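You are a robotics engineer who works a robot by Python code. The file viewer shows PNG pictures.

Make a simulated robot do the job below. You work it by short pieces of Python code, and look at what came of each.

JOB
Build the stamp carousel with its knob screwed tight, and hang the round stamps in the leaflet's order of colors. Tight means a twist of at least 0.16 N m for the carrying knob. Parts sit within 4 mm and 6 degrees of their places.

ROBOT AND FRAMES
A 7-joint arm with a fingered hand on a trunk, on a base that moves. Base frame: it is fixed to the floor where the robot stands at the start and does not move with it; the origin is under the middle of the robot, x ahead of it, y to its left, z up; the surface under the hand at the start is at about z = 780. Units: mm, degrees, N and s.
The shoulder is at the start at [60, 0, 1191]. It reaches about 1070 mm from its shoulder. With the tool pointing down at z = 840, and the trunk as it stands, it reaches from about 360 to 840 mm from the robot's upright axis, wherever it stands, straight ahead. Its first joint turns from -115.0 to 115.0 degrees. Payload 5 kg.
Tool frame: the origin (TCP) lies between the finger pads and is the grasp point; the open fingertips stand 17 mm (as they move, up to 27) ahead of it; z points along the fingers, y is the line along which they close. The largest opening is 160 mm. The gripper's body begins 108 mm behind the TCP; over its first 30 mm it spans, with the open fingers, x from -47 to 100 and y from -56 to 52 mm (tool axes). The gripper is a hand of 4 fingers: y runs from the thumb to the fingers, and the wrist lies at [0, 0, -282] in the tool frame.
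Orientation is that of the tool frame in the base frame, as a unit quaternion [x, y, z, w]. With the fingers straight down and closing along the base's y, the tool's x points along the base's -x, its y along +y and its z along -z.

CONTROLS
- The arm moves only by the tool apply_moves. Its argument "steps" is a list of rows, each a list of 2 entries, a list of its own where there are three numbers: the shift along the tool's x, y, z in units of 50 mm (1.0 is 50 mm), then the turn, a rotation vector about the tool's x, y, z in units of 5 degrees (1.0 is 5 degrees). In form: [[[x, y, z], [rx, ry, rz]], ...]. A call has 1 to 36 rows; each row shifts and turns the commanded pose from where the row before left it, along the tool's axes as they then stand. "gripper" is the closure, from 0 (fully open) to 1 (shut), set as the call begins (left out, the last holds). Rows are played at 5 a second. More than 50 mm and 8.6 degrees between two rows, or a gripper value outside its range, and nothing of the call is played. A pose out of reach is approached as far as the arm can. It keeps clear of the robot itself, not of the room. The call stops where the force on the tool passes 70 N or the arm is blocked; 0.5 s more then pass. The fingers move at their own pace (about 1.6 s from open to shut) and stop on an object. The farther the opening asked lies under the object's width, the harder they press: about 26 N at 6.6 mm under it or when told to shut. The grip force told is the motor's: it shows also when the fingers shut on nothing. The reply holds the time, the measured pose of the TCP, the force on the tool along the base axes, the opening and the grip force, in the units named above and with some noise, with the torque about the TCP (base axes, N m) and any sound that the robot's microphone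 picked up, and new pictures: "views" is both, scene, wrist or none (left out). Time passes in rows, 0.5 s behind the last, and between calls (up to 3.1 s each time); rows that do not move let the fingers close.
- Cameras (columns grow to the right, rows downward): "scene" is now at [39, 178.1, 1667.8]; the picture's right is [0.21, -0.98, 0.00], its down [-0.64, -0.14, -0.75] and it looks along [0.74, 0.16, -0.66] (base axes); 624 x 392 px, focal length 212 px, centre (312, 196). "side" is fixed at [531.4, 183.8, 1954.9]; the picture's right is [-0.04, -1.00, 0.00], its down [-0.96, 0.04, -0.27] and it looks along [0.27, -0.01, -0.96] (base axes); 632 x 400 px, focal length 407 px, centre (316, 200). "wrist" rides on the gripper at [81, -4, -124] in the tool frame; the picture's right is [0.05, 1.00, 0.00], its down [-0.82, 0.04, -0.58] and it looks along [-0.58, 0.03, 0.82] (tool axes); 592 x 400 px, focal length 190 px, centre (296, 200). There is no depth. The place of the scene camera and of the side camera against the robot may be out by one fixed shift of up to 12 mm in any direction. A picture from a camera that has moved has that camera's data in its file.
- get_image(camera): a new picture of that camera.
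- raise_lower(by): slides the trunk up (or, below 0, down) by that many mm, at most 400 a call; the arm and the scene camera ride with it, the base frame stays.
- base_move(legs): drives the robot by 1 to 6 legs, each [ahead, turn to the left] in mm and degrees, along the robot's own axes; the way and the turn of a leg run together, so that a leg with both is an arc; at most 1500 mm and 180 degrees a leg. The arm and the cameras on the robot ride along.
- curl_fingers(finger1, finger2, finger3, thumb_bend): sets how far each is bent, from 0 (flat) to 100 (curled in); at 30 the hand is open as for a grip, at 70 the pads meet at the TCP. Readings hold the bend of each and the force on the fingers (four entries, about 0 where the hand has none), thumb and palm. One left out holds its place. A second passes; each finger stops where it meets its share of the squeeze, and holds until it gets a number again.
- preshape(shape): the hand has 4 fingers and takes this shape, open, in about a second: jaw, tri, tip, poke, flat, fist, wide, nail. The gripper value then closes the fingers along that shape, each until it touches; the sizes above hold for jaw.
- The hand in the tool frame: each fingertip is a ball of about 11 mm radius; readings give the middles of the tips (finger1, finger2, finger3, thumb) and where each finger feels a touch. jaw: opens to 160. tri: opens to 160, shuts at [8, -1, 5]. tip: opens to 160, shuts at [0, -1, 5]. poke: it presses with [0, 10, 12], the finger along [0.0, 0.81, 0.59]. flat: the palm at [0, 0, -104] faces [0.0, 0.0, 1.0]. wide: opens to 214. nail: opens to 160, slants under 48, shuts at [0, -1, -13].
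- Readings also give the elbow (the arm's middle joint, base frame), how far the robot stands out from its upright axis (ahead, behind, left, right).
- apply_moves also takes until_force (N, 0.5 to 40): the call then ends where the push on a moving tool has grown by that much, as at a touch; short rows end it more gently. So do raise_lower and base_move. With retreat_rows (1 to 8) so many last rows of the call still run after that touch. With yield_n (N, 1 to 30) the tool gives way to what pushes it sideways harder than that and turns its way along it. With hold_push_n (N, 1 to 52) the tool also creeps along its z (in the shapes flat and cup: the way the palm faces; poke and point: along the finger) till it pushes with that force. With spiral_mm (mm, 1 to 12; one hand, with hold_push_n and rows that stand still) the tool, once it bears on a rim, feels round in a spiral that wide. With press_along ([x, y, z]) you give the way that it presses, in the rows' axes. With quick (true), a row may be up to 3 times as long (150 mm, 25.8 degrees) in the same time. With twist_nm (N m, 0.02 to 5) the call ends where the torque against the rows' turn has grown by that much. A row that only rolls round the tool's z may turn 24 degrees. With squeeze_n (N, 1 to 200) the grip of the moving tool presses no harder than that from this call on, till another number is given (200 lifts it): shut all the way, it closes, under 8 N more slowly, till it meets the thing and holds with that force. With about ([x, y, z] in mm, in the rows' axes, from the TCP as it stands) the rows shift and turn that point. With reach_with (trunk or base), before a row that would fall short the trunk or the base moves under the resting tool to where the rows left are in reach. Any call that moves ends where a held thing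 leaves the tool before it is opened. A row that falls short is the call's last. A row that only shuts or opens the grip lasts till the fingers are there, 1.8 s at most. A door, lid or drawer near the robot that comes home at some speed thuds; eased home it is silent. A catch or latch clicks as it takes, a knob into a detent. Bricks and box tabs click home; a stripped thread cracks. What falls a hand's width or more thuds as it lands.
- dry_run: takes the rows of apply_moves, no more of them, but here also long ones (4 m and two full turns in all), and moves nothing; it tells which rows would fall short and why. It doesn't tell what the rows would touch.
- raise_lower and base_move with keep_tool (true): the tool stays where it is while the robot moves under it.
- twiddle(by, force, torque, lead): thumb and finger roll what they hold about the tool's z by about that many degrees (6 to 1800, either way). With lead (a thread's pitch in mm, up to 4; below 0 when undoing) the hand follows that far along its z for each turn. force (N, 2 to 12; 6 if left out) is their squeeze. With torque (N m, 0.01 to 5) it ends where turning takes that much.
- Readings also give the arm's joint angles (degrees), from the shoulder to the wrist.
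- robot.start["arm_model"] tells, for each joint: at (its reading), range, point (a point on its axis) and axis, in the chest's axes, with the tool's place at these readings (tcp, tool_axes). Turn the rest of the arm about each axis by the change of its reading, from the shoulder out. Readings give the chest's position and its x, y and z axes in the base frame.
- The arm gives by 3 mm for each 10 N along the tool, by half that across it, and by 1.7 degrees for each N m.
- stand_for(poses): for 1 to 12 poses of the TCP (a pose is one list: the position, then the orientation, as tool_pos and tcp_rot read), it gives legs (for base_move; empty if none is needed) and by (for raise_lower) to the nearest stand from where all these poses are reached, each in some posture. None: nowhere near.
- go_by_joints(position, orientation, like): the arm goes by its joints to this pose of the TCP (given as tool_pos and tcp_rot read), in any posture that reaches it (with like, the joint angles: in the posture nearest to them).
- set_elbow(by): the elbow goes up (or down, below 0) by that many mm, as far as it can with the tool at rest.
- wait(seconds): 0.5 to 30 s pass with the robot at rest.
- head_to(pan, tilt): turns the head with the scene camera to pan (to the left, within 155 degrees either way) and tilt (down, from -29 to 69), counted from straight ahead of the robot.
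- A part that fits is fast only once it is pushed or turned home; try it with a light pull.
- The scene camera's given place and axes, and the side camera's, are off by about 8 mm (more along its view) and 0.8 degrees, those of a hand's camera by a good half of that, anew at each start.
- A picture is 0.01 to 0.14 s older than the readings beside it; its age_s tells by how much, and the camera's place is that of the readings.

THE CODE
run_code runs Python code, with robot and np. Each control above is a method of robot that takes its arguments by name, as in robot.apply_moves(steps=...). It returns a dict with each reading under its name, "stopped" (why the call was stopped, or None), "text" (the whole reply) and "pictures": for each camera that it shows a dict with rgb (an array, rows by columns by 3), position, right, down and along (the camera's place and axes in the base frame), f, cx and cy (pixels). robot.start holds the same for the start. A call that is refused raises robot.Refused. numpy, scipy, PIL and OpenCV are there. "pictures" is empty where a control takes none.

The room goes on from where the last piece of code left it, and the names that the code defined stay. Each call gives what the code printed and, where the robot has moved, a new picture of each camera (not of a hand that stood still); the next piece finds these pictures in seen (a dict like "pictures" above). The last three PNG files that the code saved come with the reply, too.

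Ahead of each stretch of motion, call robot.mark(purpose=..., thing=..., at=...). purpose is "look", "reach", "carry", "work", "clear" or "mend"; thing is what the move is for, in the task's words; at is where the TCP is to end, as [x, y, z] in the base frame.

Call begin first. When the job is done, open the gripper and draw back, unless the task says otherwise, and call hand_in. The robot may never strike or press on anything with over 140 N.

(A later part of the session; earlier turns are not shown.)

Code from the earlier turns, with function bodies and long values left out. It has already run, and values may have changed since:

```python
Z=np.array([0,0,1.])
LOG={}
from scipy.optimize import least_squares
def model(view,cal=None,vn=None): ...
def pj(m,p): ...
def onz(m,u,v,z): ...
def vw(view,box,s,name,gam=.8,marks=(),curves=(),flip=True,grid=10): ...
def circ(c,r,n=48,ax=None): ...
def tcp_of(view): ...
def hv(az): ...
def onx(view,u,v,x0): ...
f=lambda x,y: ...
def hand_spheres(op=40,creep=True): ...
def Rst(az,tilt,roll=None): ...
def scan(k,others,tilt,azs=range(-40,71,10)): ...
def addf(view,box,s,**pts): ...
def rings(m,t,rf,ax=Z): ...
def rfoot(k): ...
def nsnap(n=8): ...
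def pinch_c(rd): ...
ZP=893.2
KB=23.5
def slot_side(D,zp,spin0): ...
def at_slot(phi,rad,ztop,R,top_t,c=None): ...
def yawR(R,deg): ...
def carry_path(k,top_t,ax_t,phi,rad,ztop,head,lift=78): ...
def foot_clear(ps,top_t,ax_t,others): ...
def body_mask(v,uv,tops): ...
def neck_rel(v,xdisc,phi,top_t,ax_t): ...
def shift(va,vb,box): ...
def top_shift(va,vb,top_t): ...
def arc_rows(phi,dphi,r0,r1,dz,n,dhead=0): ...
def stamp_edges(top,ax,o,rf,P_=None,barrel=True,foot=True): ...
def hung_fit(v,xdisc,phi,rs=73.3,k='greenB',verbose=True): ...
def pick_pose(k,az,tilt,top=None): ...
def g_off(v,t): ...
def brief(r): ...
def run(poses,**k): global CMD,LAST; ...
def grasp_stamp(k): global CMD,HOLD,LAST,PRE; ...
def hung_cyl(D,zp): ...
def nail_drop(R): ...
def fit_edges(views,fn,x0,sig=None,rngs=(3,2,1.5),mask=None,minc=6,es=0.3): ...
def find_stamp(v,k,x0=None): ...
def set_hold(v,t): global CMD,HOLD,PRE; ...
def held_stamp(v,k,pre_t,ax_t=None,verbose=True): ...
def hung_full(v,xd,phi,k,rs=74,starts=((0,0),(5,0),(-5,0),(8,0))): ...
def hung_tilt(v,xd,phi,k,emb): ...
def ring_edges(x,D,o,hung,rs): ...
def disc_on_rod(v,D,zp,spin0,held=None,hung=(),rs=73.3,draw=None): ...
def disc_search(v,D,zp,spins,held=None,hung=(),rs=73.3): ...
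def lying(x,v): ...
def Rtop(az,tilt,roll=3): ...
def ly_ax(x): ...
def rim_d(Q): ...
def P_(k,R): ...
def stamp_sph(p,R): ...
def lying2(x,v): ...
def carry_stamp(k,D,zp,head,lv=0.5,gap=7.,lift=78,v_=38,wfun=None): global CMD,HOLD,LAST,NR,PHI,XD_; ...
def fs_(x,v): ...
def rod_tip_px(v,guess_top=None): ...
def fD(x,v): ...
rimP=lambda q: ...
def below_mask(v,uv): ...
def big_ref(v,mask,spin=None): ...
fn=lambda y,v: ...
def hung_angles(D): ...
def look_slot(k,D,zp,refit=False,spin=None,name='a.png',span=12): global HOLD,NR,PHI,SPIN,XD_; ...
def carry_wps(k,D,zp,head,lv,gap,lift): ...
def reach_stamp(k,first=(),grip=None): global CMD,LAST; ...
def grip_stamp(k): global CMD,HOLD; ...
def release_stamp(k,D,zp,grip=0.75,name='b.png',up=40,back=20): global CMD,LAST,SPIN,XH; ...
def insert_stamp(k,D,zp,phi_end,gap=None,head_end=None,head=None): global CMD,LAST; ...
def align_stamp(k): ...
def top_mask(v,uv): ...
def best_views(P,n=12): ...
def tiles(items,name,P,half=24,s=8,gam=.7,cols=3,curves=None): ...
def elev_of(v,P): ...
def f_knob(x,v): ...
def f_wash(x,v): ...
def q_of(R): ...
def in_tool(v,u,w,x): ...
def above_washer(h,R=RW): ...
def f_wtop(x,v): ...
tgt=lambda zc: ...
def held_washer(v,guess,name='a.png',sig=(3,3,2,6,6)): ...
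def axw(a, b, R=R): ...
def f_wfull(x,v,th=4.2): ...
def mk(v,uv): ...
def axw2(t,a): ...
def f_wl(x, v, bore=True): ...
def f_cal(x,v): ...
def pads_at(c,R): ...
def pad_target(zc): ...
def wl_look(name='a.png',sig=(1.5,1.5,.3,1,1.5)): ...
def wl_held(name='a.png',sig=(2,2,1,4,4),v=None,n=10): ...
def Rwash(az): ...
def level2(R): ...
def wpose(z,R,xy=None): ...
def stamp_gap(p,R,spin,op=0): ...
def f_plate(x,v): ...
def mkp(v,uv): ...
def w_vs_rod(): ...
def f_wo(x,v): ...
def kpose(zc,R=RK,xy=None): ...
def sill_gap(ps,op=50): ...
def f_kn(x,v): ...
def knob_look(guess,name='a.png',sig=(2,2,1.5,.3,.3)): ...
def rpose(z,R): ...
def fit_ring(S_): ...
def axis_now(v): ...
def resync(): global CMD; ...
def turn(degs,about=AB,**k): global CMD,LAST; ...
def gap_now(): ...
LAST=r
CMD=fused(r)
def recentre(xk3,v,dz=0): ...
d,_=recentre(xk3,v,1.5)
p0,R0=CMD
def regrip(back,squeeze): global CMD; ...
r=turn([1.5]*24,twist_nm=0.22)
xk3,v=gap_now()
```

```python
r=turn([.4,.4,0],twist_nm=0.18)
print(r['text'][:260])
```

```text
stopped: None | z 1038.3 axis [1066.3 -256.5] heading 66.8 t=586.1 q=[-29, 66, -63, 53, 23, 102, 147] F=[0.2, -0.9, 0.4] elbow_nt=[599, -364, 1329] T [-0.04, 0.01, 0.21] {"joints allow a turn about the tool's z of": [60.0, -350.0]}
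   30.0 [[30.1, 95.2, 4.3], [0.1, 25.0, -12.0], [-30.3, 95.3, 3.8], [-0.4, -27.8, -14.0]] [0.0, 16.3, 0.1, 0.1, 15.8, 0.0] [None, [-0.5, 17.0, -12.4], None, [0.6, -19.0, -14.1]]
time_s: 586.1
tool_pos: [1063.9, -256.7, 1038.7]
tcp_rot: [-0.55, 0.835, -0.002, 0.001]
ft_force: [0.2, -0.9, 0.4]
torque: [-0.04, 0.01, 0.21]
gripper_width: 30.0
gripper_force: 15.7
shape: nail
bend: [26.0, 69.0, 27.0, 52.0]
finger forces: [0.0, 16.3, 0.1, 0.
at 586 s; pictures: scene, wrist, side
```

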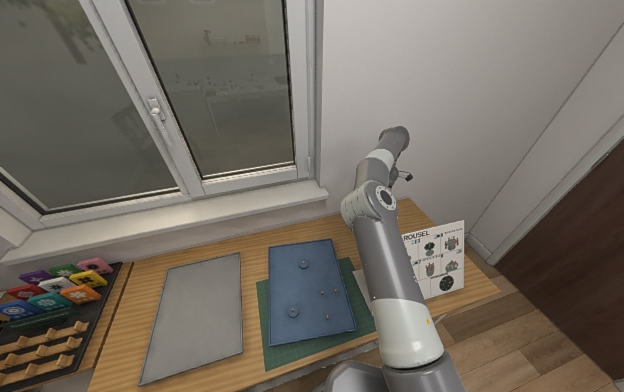

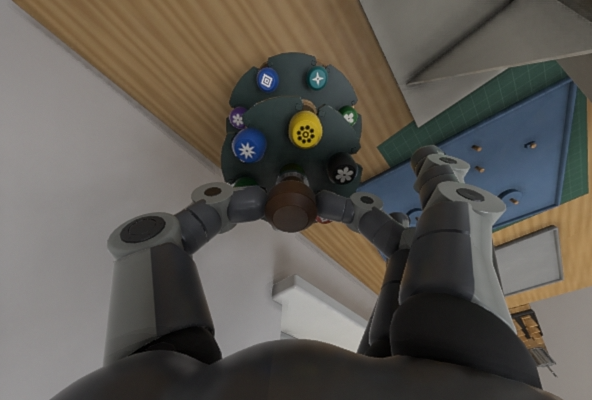

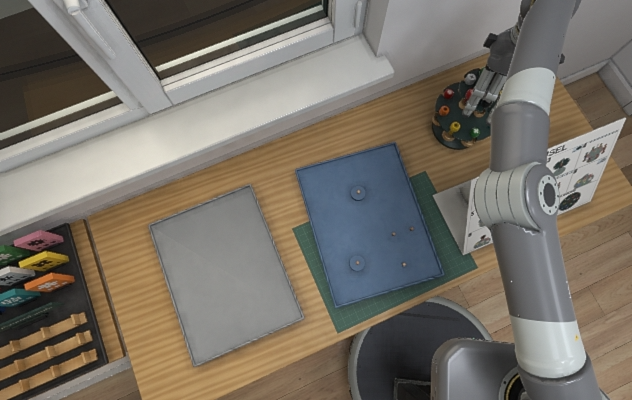

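```python
r=turn([.4,.4,0,0],twist_nm=0.12)
print(r['text'][:230]);print([k for k in r if k not in robot.start])
```

```text
stopped: None | z 1038.2 axis [1066.3 -257.2] heading 66.2 t=587.0 q=[-29, 66, -63, 53, 23, 102, 148] F=[-0.8, 1.7, 0.3] elbow_nt=[599, -364, 1329] T [-0.03, -0.01, 0.26] {'mean force': [-1.11, 1.55, 0.39], "joints allow a turn about the tool's z of": [60.0, -350.0]}
   30.0 [[30.1, 95.2, 4.3], [0.1, 25.0, -12.0], [-30.3, 95.3, 3.8], [-0.4, -27.8, -14.0]] [0.0, 16.5, 0.0, 0.0, 14.5, 0.0] [None, [-1.5, 17.7, -12.0], None, [0.1, -19.0, -14.0]]
time_s: 587.0
tool_pos: [1063.9, -257.0, 1038.7]
tcp_rot: [-0.546, 0.838, -0.002, 0.001]
ft_force: [-0.8, 1.7, 0.3]
mean force: [-1.11, 1.55, 0.39]
torque: [-0.03, -0.01, 0.26]
gripper_width: 30.0
gripper_force: 16.4
shape: nail
b
['mean force', 'touch', "joints allow a turn about the tool's z of"]
at 587 s; pictures: scene, wrist, side
```

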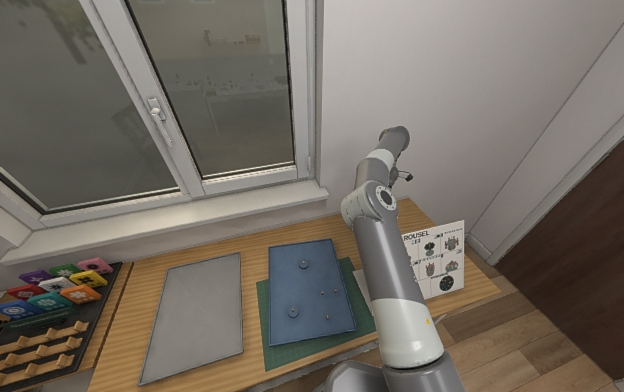

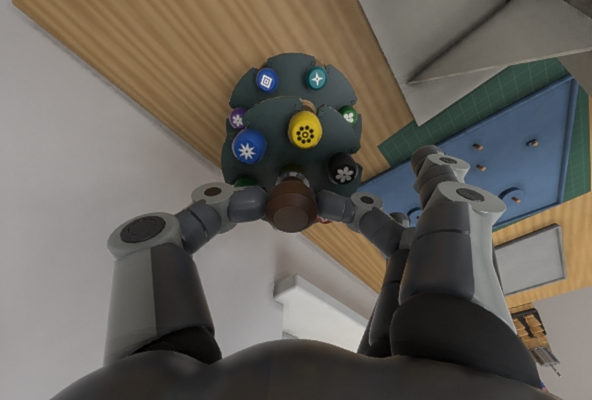

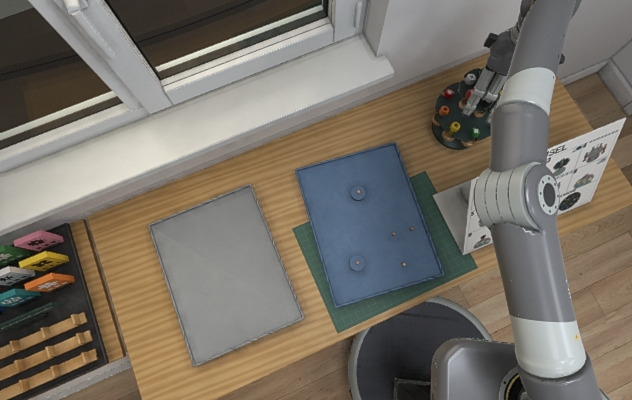

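```python
p0,R0=CMD
r=run([(p0+Z*z,R0) for z in(.5,1.0,1.5,2.0)],until_force=2);print(r['ft_force'],r['torque'],r['tool_pos'])
xk3,v=gap_now()
```

```text
err [-0.2  0.7 -2. ] 0.2 t=588.2 q=[-29, 66, -63, 53, 23, 103, 148] F=[-2.1, 1.4, 0.3] elbow_nt=[599, -364, 1329]
[-2.1, 1.4, 0.3] [-0.01, 0.02, 0.2] [1064.5, -256.5, 1038.2]
w195 [1065.4 -257.7 1038. ] [1066.52 -256.29 1066.84   -1.13    0.48] [0.15 0.25 0.35 0.31 0.46] 64 0.18 top in tool [ -1.7   -0.58 -28.8 ] axis in tool (deg) [-1.2 -0.2]
   29.3 [[30.1, 95.2, 4.3], [0.1, 25.0, -12.0], [-30.3, 95.3, 3.8], [-0.4, -27.8, -14.0]] [0.0, 15.6, 0.1, 0.0, 12.8, 0.1] [None, [-1.2, 17.0, -12.4], None, [-0.2, -19.0, -13.4]]
big ref [1065.9 -258.   893.5    0.1   -0.1 -306.8] [0.2 0.1 0.5 0.3 0.3 0.2] 44 0.2 0.95
foot [1066.2 -257.1 1027.1] washer [1065.9 -256.9 1027.1] 29 gap -0.0
at 588 s; pictures: scene, wrist, side, a.png
```

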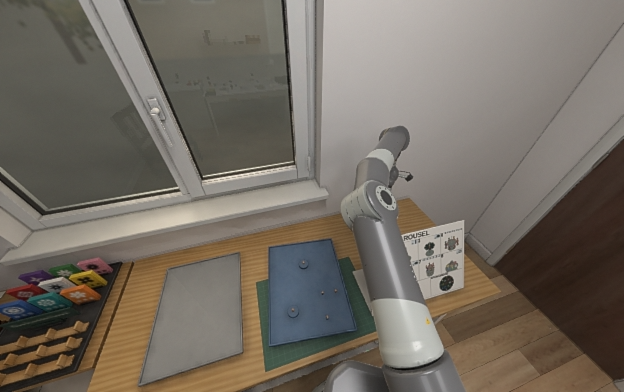

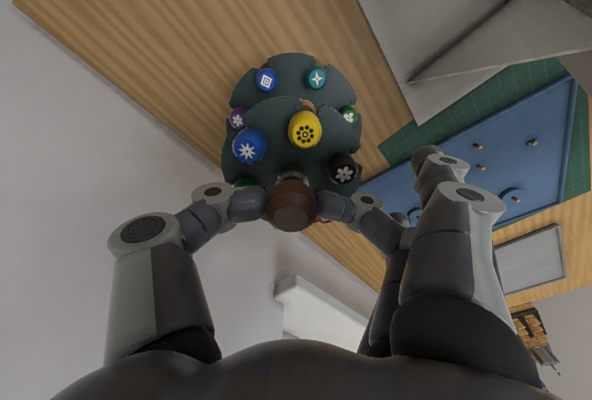

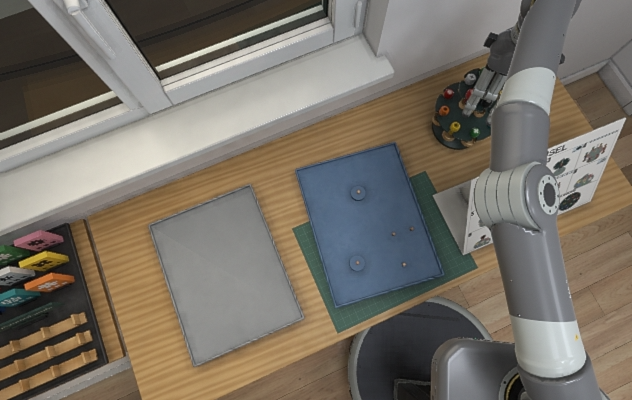

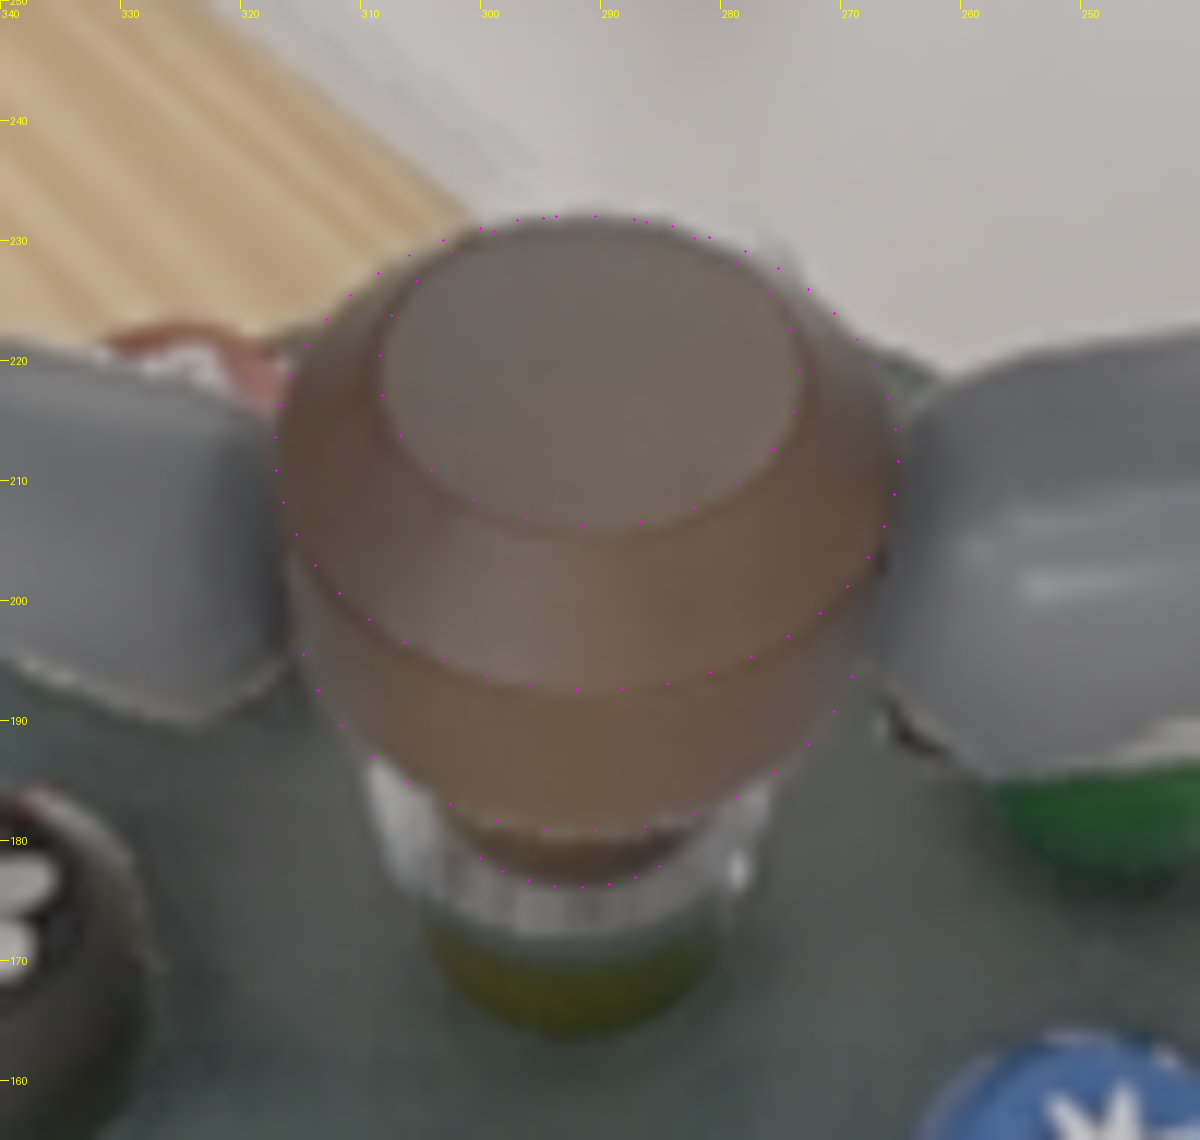

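```python
p0,R0=CMD
r=run([(p0+Z*z,R0) for z in(.6,1.2,1.8,2.4,3.0)],until_force=2);print(r['ft_force'],r['torque'],r['tool_pos'])
xk3,v=gap_now()
```

```text
!! stopped/short: stopped in row 5: the force on the tool changed by as much as was asked; the commanded pose now lies on the row's line, as far along as the tool got err [ 0.   0.7 -4.8] 0.2 t=590.0 q=[-29, 66, -63, 53, 23, 103, 148] F=[-2.4, 0.6, -0.2] elbow_nt=[600, -367, 1329]
[-2.4, 0.6, -0.2] [-0.01, -0.01, 0.15] [1064.7, -256.5, 1038.4]
w196 [1065.5 -257.6 1038.2] [1066.51 -256.07 1066.64   -0.85    0.51] [0.15 0.25 0.35 0.32 0.46] 66 0.21 top in tool [ -1.8   -0.38 -28.43] axis in tool (deg) [-1.  -0.4]
   29.3 [[30.1, 95.2, 4.3], [0.1, 25.0, -12.0], [-30.3, 95.3, 3.8], [-0.4, -27.8, -14.0]] [0.0, 15.4, 0.1, 0.0, 13.2, 0.0] [None, [-1.7, 17.9, -11.9], None, [0.0, -17.7, -13.8]]
big ref [1066.  -257.6  893.7   -0.    -0.  -307. ] [0.2 0.1 0.4 0.3 0.3 0.2] 42 0.13 0.98
foot [1066.2 -256.7 1026.8] washer [1065.9 -256.5 1026.3] 27 gap 0.5
at 590 s; pictures: scene, wrist, side, a.png
```

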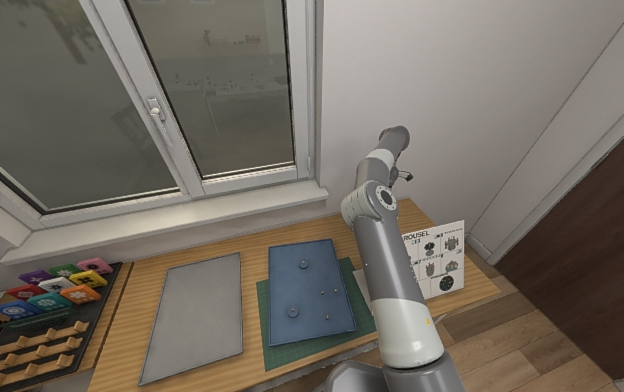

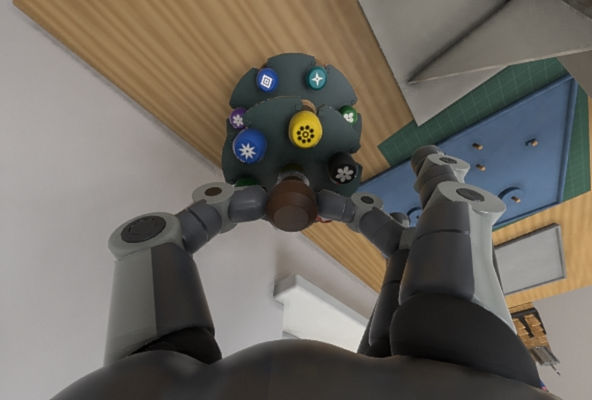

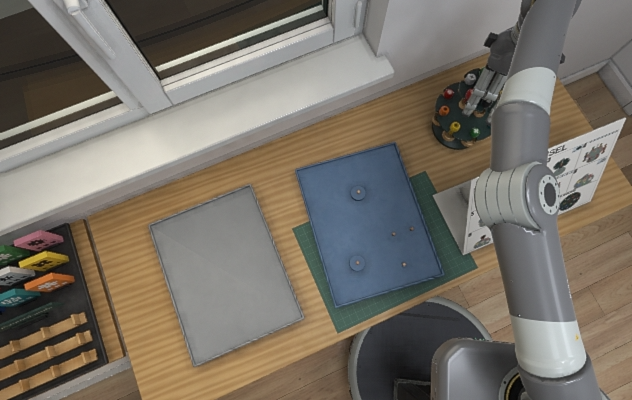

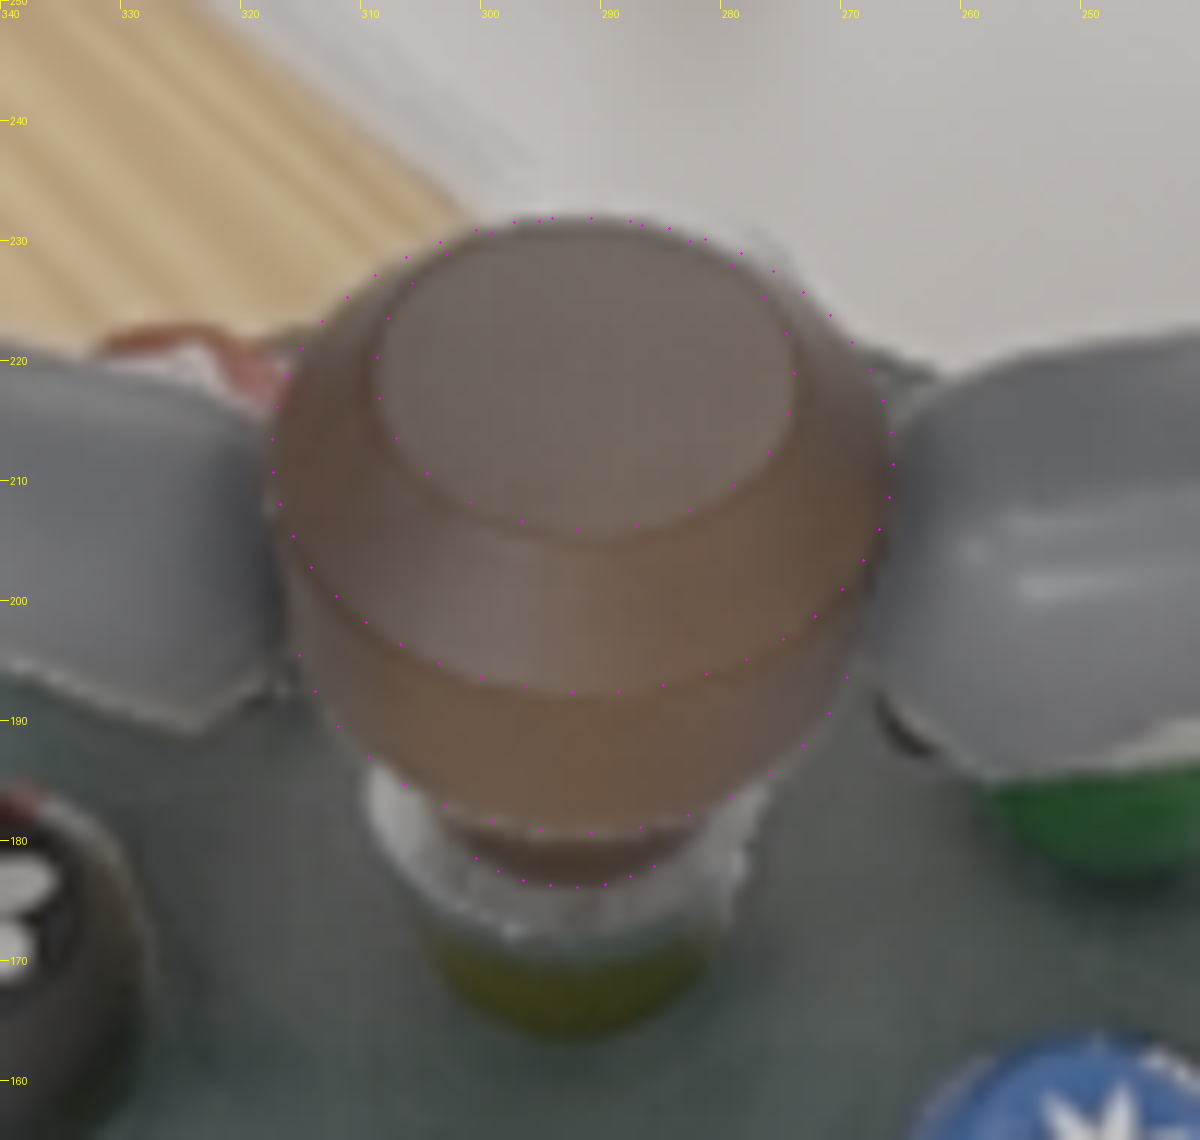

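```python
BIGN=['redB','orange','yellowB','greenB','teal','blueB','purple','pink'];SMN=['white','redS','black','yellowS','blueS','greenS']
C0=np.array([1065.5,-256.8])
def ring_marks(v,sb=53.2,ss=55.3):
    m=model(v);B=[pj(m,circ([*(C0+73.3*hv(sb+45*i)[:2]),ZP+KB],7.5,14)) for i in range(8)];S_=[pj(m,circ([*(C0+43*hv(ss+60*i)[:2]),1030],7.5,14)) for i in range(6)]
    return B+S_
for v_,f_ in(('w196','a.png'),('w192','b.png'),('w187','c.png')):vw(v_,(210,45,380,205),7,f_,gam=.7,curves=ring_marks(v_))
```

```text
at 590 s; pictures: a.png, b.png, c.png
```

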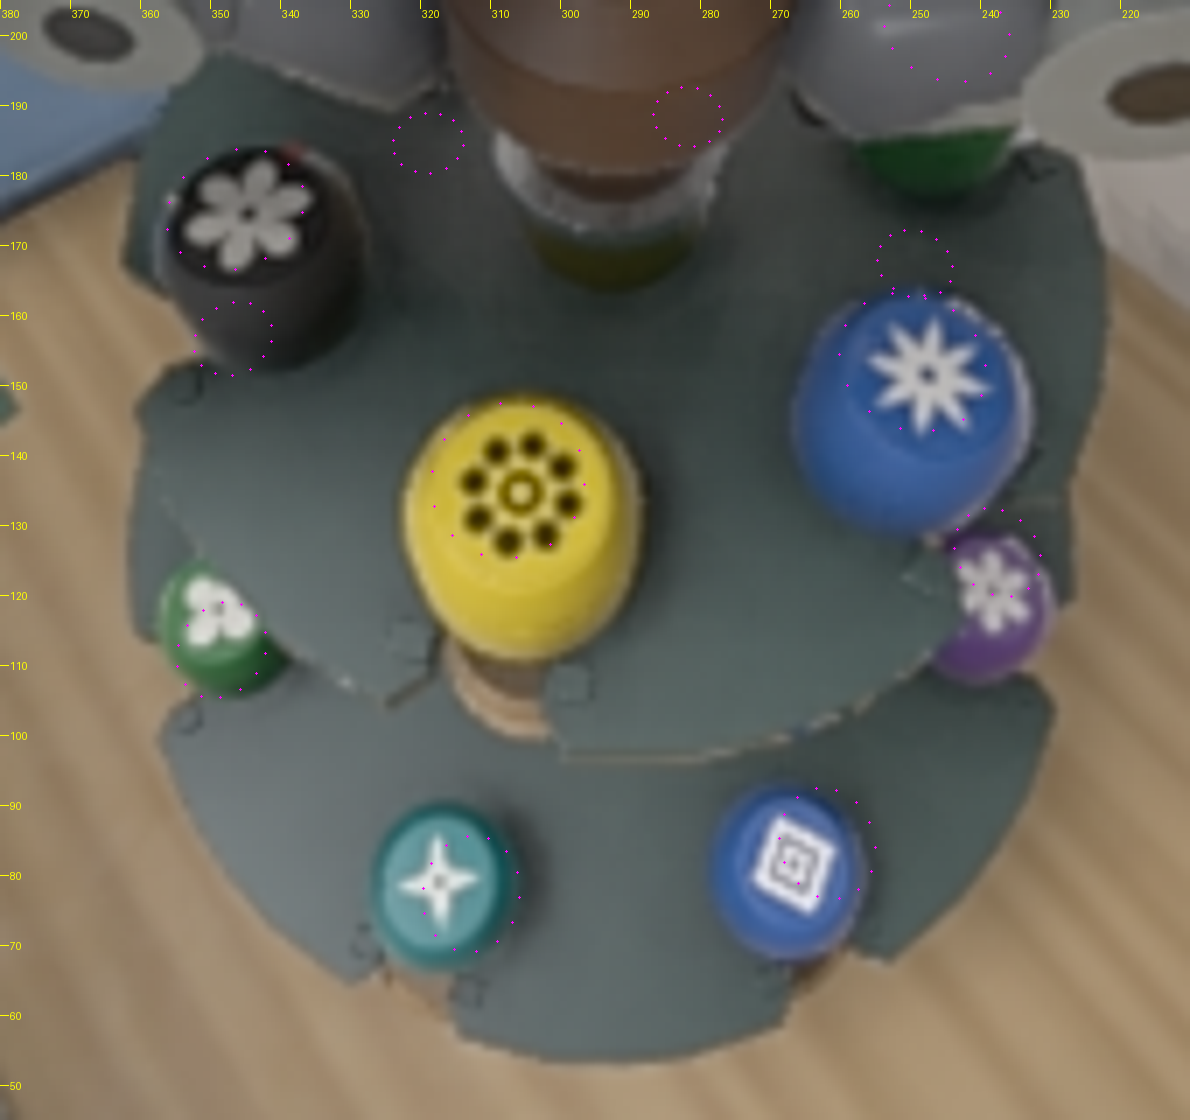

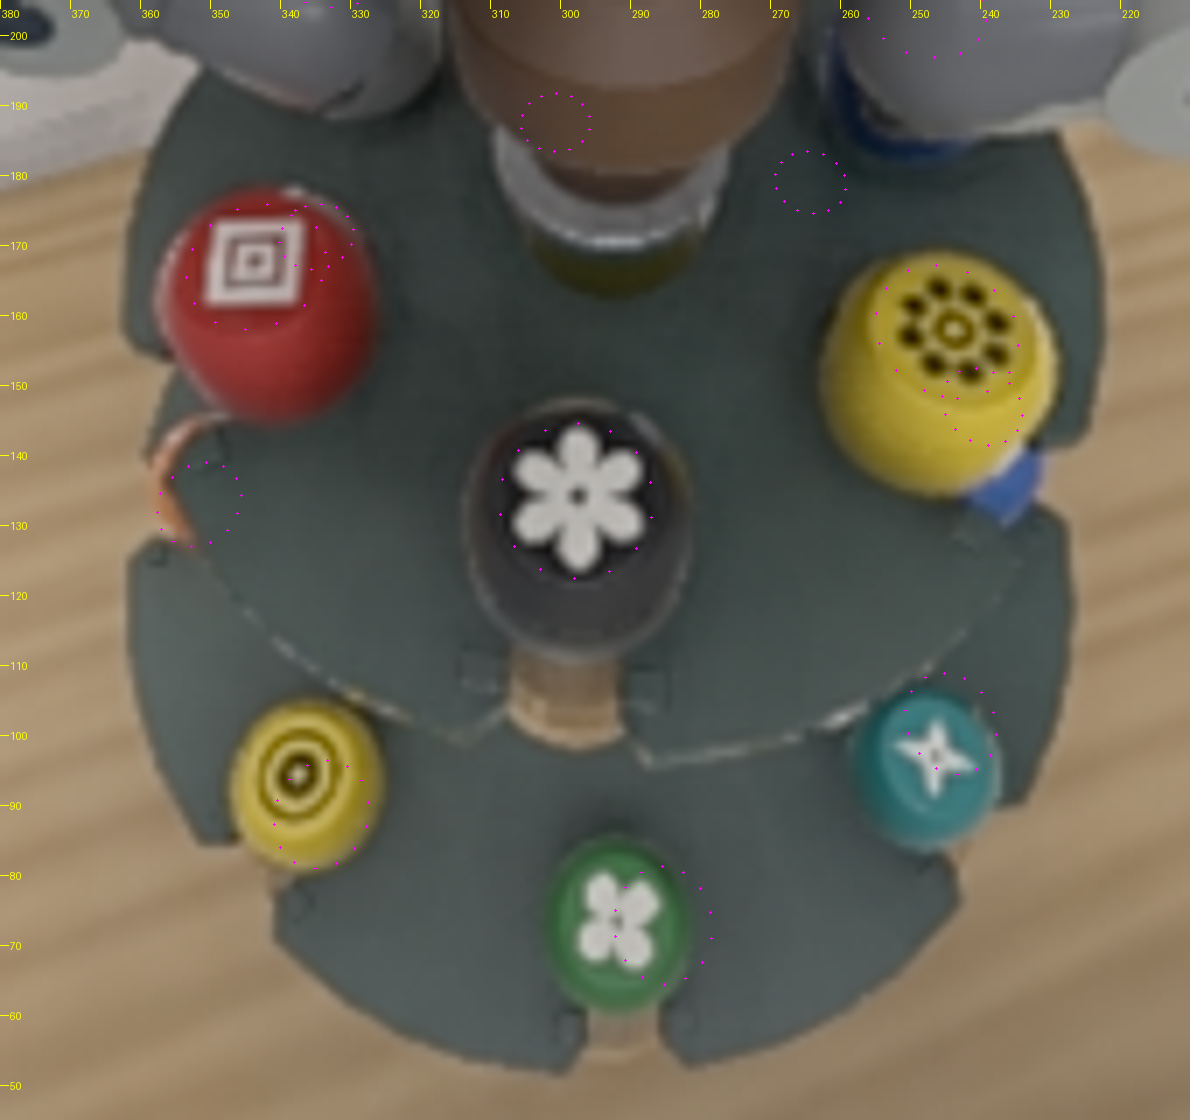

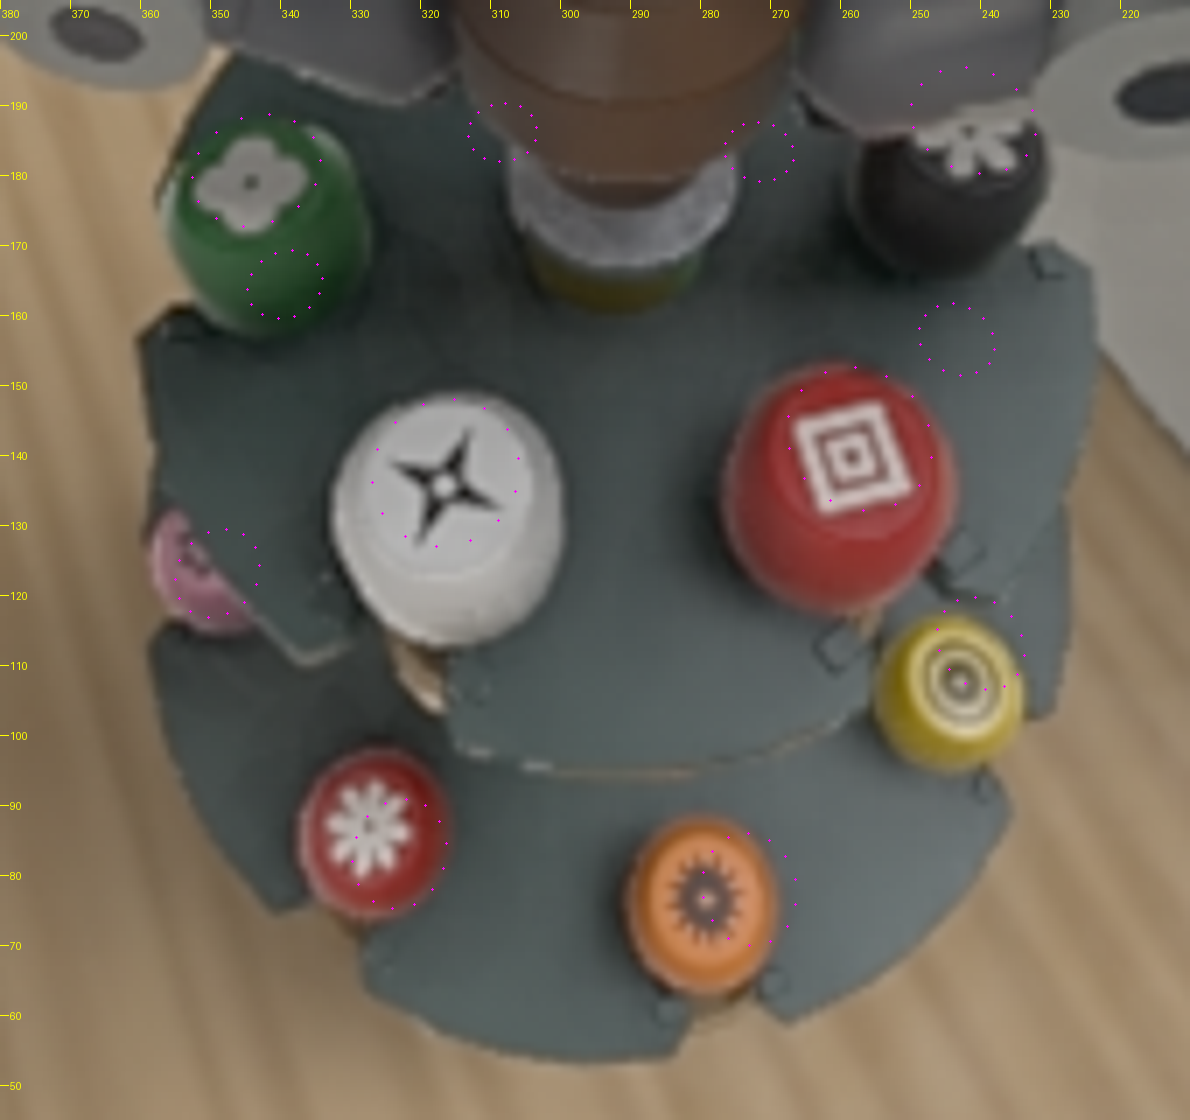

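```python
OBS={'w196':dict(teal=(317.3,79.2),blueB=(266.7,81.7),purple=(238.2,120.7),greenB=(349,118),black=(344.6,174.6),yellowS=(305.7,134.7),blueS=(247.7,151.6)),
'w192':dict(yellowB=(337.4,94.4),greenB=(291.9,73.5),teal=(246.4,97.2),redS=(343.7,167.7),black=(297.4,134.3),yellowS=(243.7,157.9)),
'w187':dict(redB=(327.3,87.2),orange=(279.2,76.7),yellowB=(242.8,107.6),white=(316.7,135.8),redS=(258.3,139.8),greenS=(344.2,179))}
def tiers(v_,ob):
    m=model(v_);P={k:onz(m,*uv,ZP+KB if k in BIGN else 1030)[:2] for k,uv in ob.items()}
    def pred(y,k): return y[:2]+(y[4]*hv(y[2]+45*BIGN.index(k))[:2] if k in BIGN else y[5]*hv(y[3]+60*SMN.index(k))[:2])
    s=least_squares(lambda y:np.concatenate([P[k]-pred(y,k) for k in P]),[*C0,50,55,73,43]);y=s.x
    print(v_,'axis',y[:2].round(1),'big red %.1f  white %.1f  radii %.1f %.1f'%tuple(y[2:]),'res',np.abs(s.fun).max().round(1));return y
for v_,ob in OBS.items():tiers(v_,ob)
print([k for k in LOG if k[0]!='w'])
```

```text
w196 axis [1066.3 -257.8] big red 47.8  white 55.2  radii 72.5 43.3 res 0.7
w192 axis [1066.3 -257.4] big red 47.6  white 54.8  radii 73.3 43.7 res 0.7
w187 axis [1066.  -255.4] big red 48.0  white 55.0  radii 71.5 43.0 res 0.6
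['s0', 'c0', 's1', 'c1', 's2', 'c2', 's3', 'c3', 's30', 's37', 's_fall', 'c_fall', 'c_br', 's_br', 's9', 's10', 'c10', 's11', 's12', 'c12']
at 590 s; pictures: none, as the robot has not moved
```

```python
p0,R0=CMD;p,R=tcp_of('w196');hd=np.degrees(np.arctan2(R[1,1],R[0,1]));print('finger az',hd)
dphi=175-hd;cen=p0+R0@np.array([-1.2,-0.4,0])
def at(dz,deg,off=np.array([-0.3,-1.4,0])):
    R1=yawR(R0,deg);return (cen-R1@off+Z*dz,R1)
ps=[(p0,R0),(p0,R0),at(-1,dphi*.3),at(-3,dphi*.7),at(-5,dphi)]
print([round(min(stamp_gap(*q_,-245,13)),1) for q_ in ps+[at(-8,dphi),at(-9,dphi)]],stamp_gap(*at(-8,dphi),-245,13))
robot.mark(purpose='work',thing='line the small disc up with the big one, white over red as on the leaflet',at=at(-9,dphi)[0].round().tolist())
r=run(ps,gripper=0.705)
r=run([at(-z,dphi) for z in np.arange(6,13.1,1.0)],until_force=1.5);print(LAST['finger forces'],LAST.get('touch'),LAST['fingertips'],LAST['tool_pos'])
v=nsnap(10);vw(v,(200,45,390,235),6,'a.png',gam=.7,curves=ring_marks(v,47.8,55))
```

```text
finger az 156.04039584413005
[np.float64(9.8), np.float64(9.8), np.float64(8.8), np.float64(6.8), np.float64(4.7), np.float64(2.0), np.float64(1.0)] [np.float64(2.0), np.float64(6.3), np.float64(8.0), np.float64(2.5), np.float64(7.5), np.float64(10.1), np.float64(9.1), np.float64(9.3), np.float64(2.7), np.float64(10.3), np.float64(2.0)]
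 err [-0.1 -0.   1.2] 0.3 t=592.2 q=[-28, 65, -59, 53, 20, 100, 131] F=[0.2, -0.3, 0.3] elbow_nt=[598, -369, 1336]
 err [-0.7  0.7  1.9] 0.4 t=594.0 q=[-28, 65, -58, 54, 21, 99, 132] F=[-0.7, 0.3, -0.4] elbow_nt=[596, -368, 1334]
[0.0, 0.0, 0.0, 0.0, 0.0, 0.0] None [[29.9, 124.5, -14.9], [0.1, 33.7, -11.6], [-29.5, 124.9, -15.4], [-0.6, -35.6, -14.5]] [1064.0, -255.8, 1027.4]
at 594 s; pictures: scene, wrist, side, a.png
```

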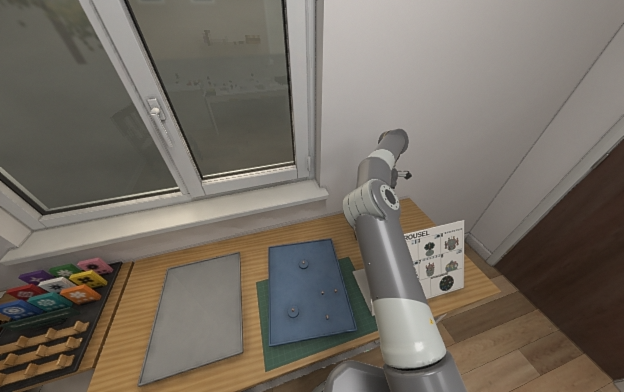

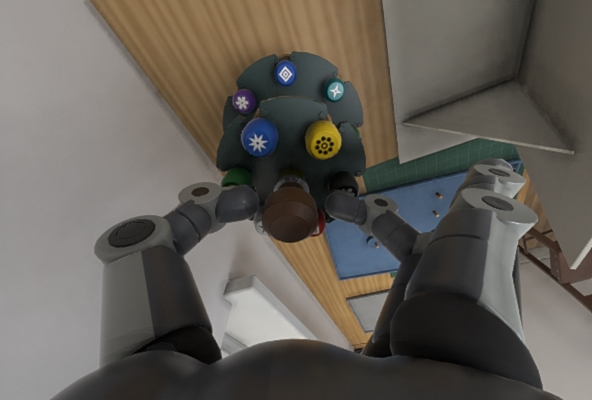

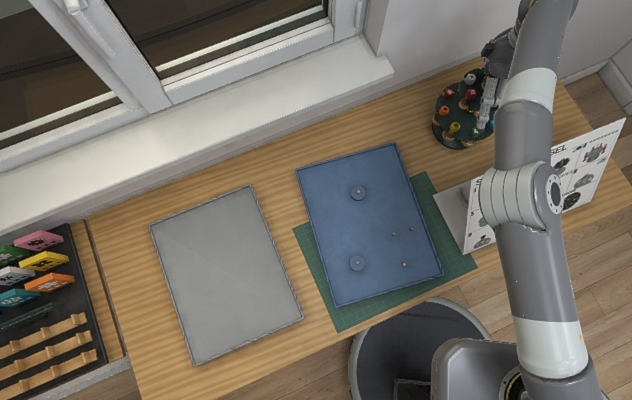

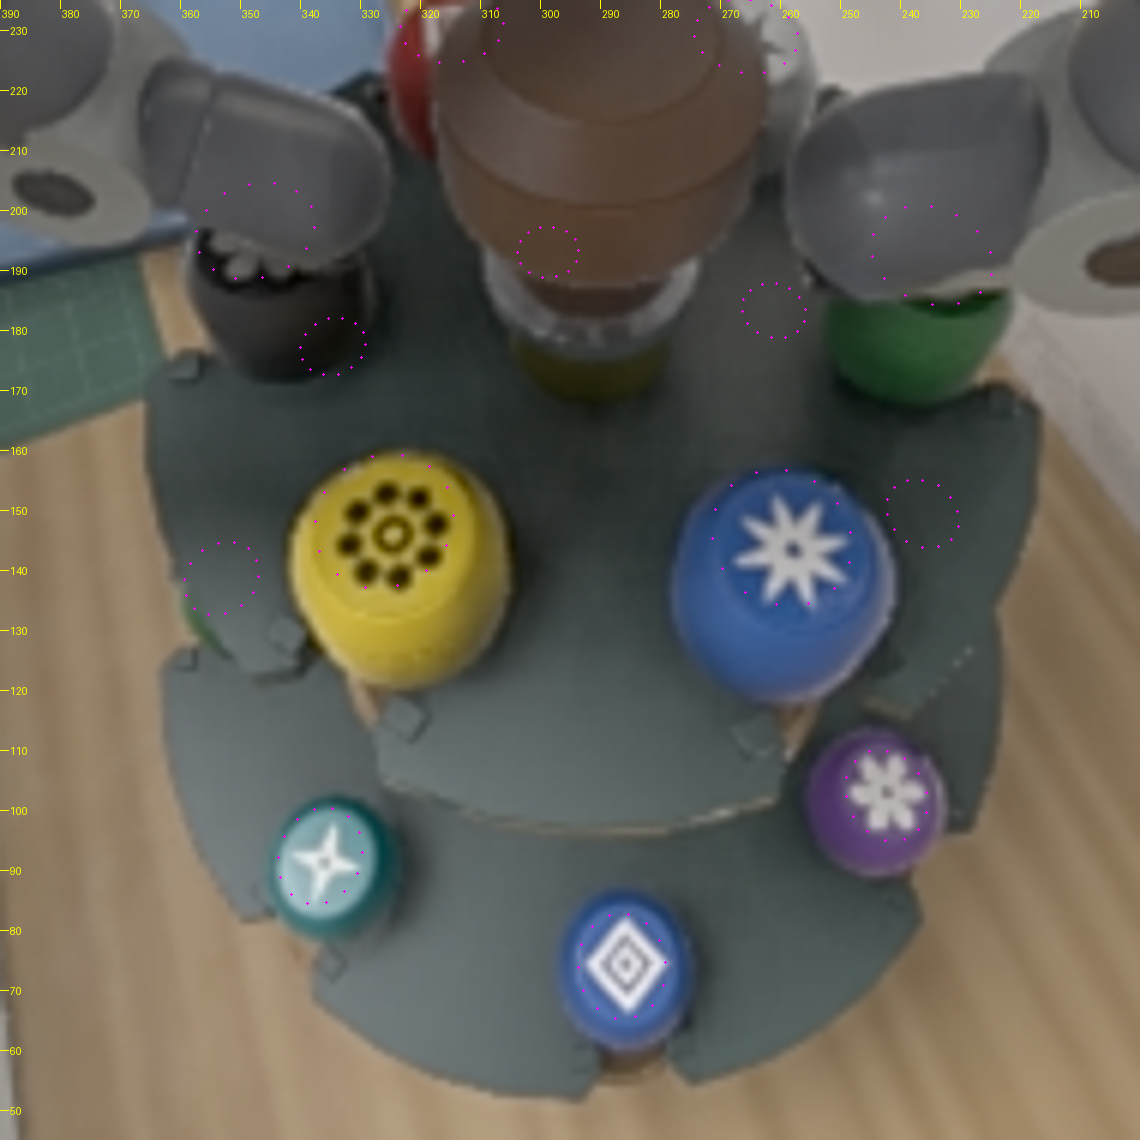

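```python
p0,R0=CMD
r=run([(p0-Z*z,R0) for z in(.8,1.6,2.4,3.2,4.0)],until_force=1.5);print(LAST['finger forces'],LAST.get('touch'),LAST['tool_pos'])
ff=LAST['finger forces']
if max(ff[1],ff[4])>.25:
    r=turn([.7,1.4,1.6,1.6,1.2,.6],about=np.array([-0.6,-1.4,0]),twist_nm=0.1)
v=nsnap(10);vw(v,(200,45,390,235),6,'a.png',gam=.7,curves=ring_marks(v,47.8,48))
```

```text
!! stopped/short: stopped in row 4: the force on the tool changed by as much as was asked; the commanded pose now lies on the row's line, as far along as the tool got err [0.3 1.1 4.4] 0.4 t=595.4 q=[-28, 65, -58, 54, 21, 99, 132] F=[0.1, -0.6, 1.0] elbow_nt=[599, -371, 1333]
[0.0, 1.4, 0.0, 0.0, 0.1, 0.1] [None, [0.3, 34.4, -0.6], None, None] [1065.0, -255.4, 1025.9]
stopped: None | z 1026.3 axis [1066.3 -255.4] heading 77.6 t=596.7 q=[-29, 65, -60, 54, 22, 99, 138] F=[-0.3, -0.7, 1.6] elbow_nt=[599, -368, 1332] T [-0.04, 0.05, 0.0] {"joints allow a turn about the tool's z of": [70.0, -340.0]}
   47.8 [[29.9, 124.5, -14.9], [-0.2, 33.7, -11.2], [-29.5, 124.9, -15.4], [-0.6, -35.6, -14.5]] [0.1, 1.2, 0.0, 0.0, 0.0, 0.0] [None, [0.9, 33.8, -1.5], None, None]
at 597 s; pictures: scene, wrist, side, a.png
```

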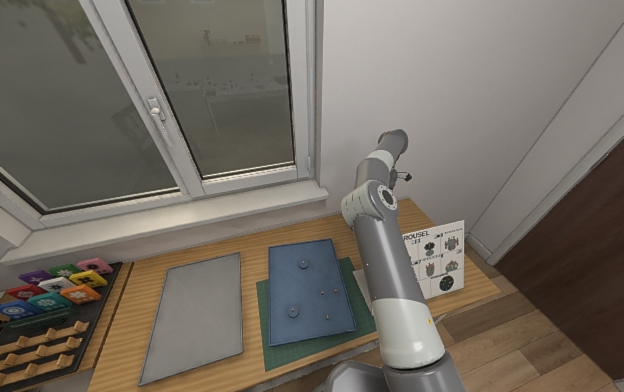

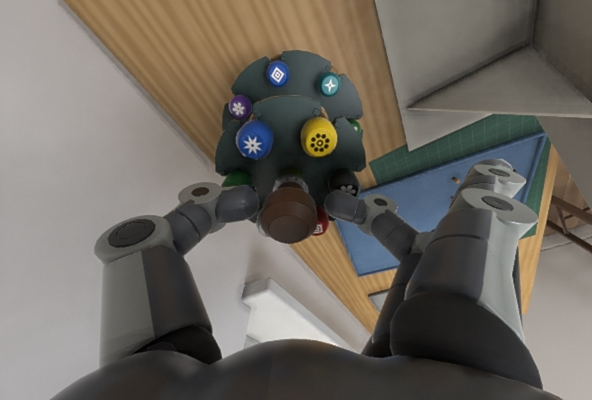

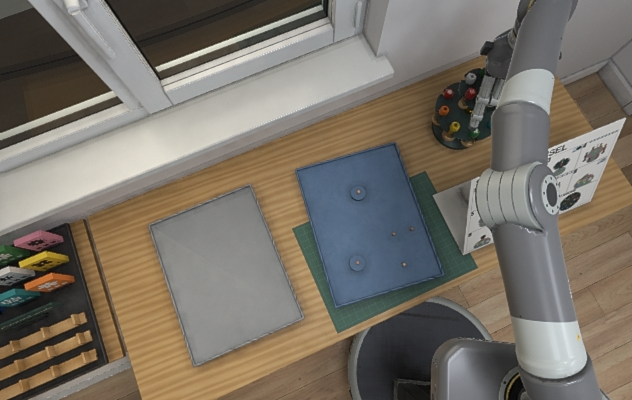

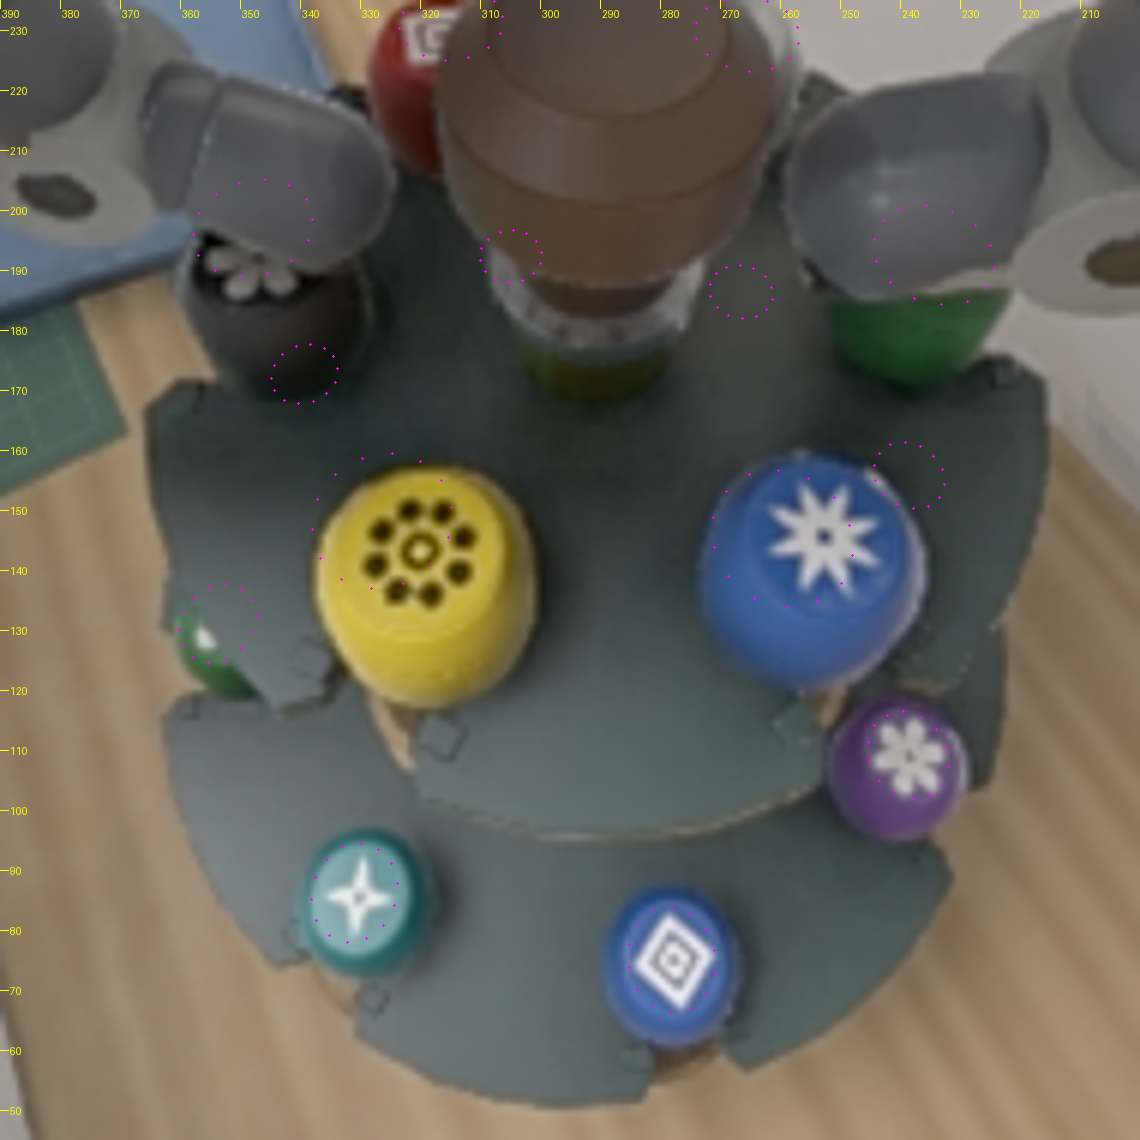

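```python
y0=tiers('w197',dict(teal=(335.9,91.4),blueB=(285.6,74.4),purple=(242.2,103.2),yellowS=(324.4,146),blueS=(257.8,143.4)))
y1=tiers(v,dict(teal=(330.2,85.5),blueB=(277.7,75.1),purple=(238.6,109),yellowS=(319.9,143.2),blueS=(252.7,145.6)))
```

```text
w197 axis [1065.5 -257.7] big red 48.5  white 56.3  radii 72.5 43.6 res 0.6
w198 axis [1065.8 -258. ] big red 48.0  white 53.6  radii 72.5 43.6 res 0.5
at 597 s; pictures: none, as the robot has not moved
```

```python
r=turn([.8,1.4,1.4,1.0,.4],about=np.array([-0.6,-1.4,0]),twist_nm=0.1)
v=nsnap(10);vw(v,(200,45,390,235),6,'a.png',gam=.7,curves=ring_marks(v,47.8,49))
```

```text
stopped: None | z 1026.9 axis [1065.8 -256.4] heading 72.4 t=597.9 q=[-29, 66, -61, 54, 23, 100, 142] F=[-0.9, 0.3, 1.5] elbow_nt=[600, -365, 1332] T [0.01, 0.05, 0.0] {"joints allow a turn about the tool's z of": [70.0, -350.0]}
   47.8 [[29.9, 124.5, -14.9], [-0.4, 34.2, -12.4], [-29.5, 124.9, -15.4], [-0.6, -35.6, -14.5]] [0.0, 1.7, 0.0, 0.1, 0.1, 0.0] [None, [3.9, 31.3, -1.9], None, None]
at 598 s; pictures: scene, wrist, side, a.png
```

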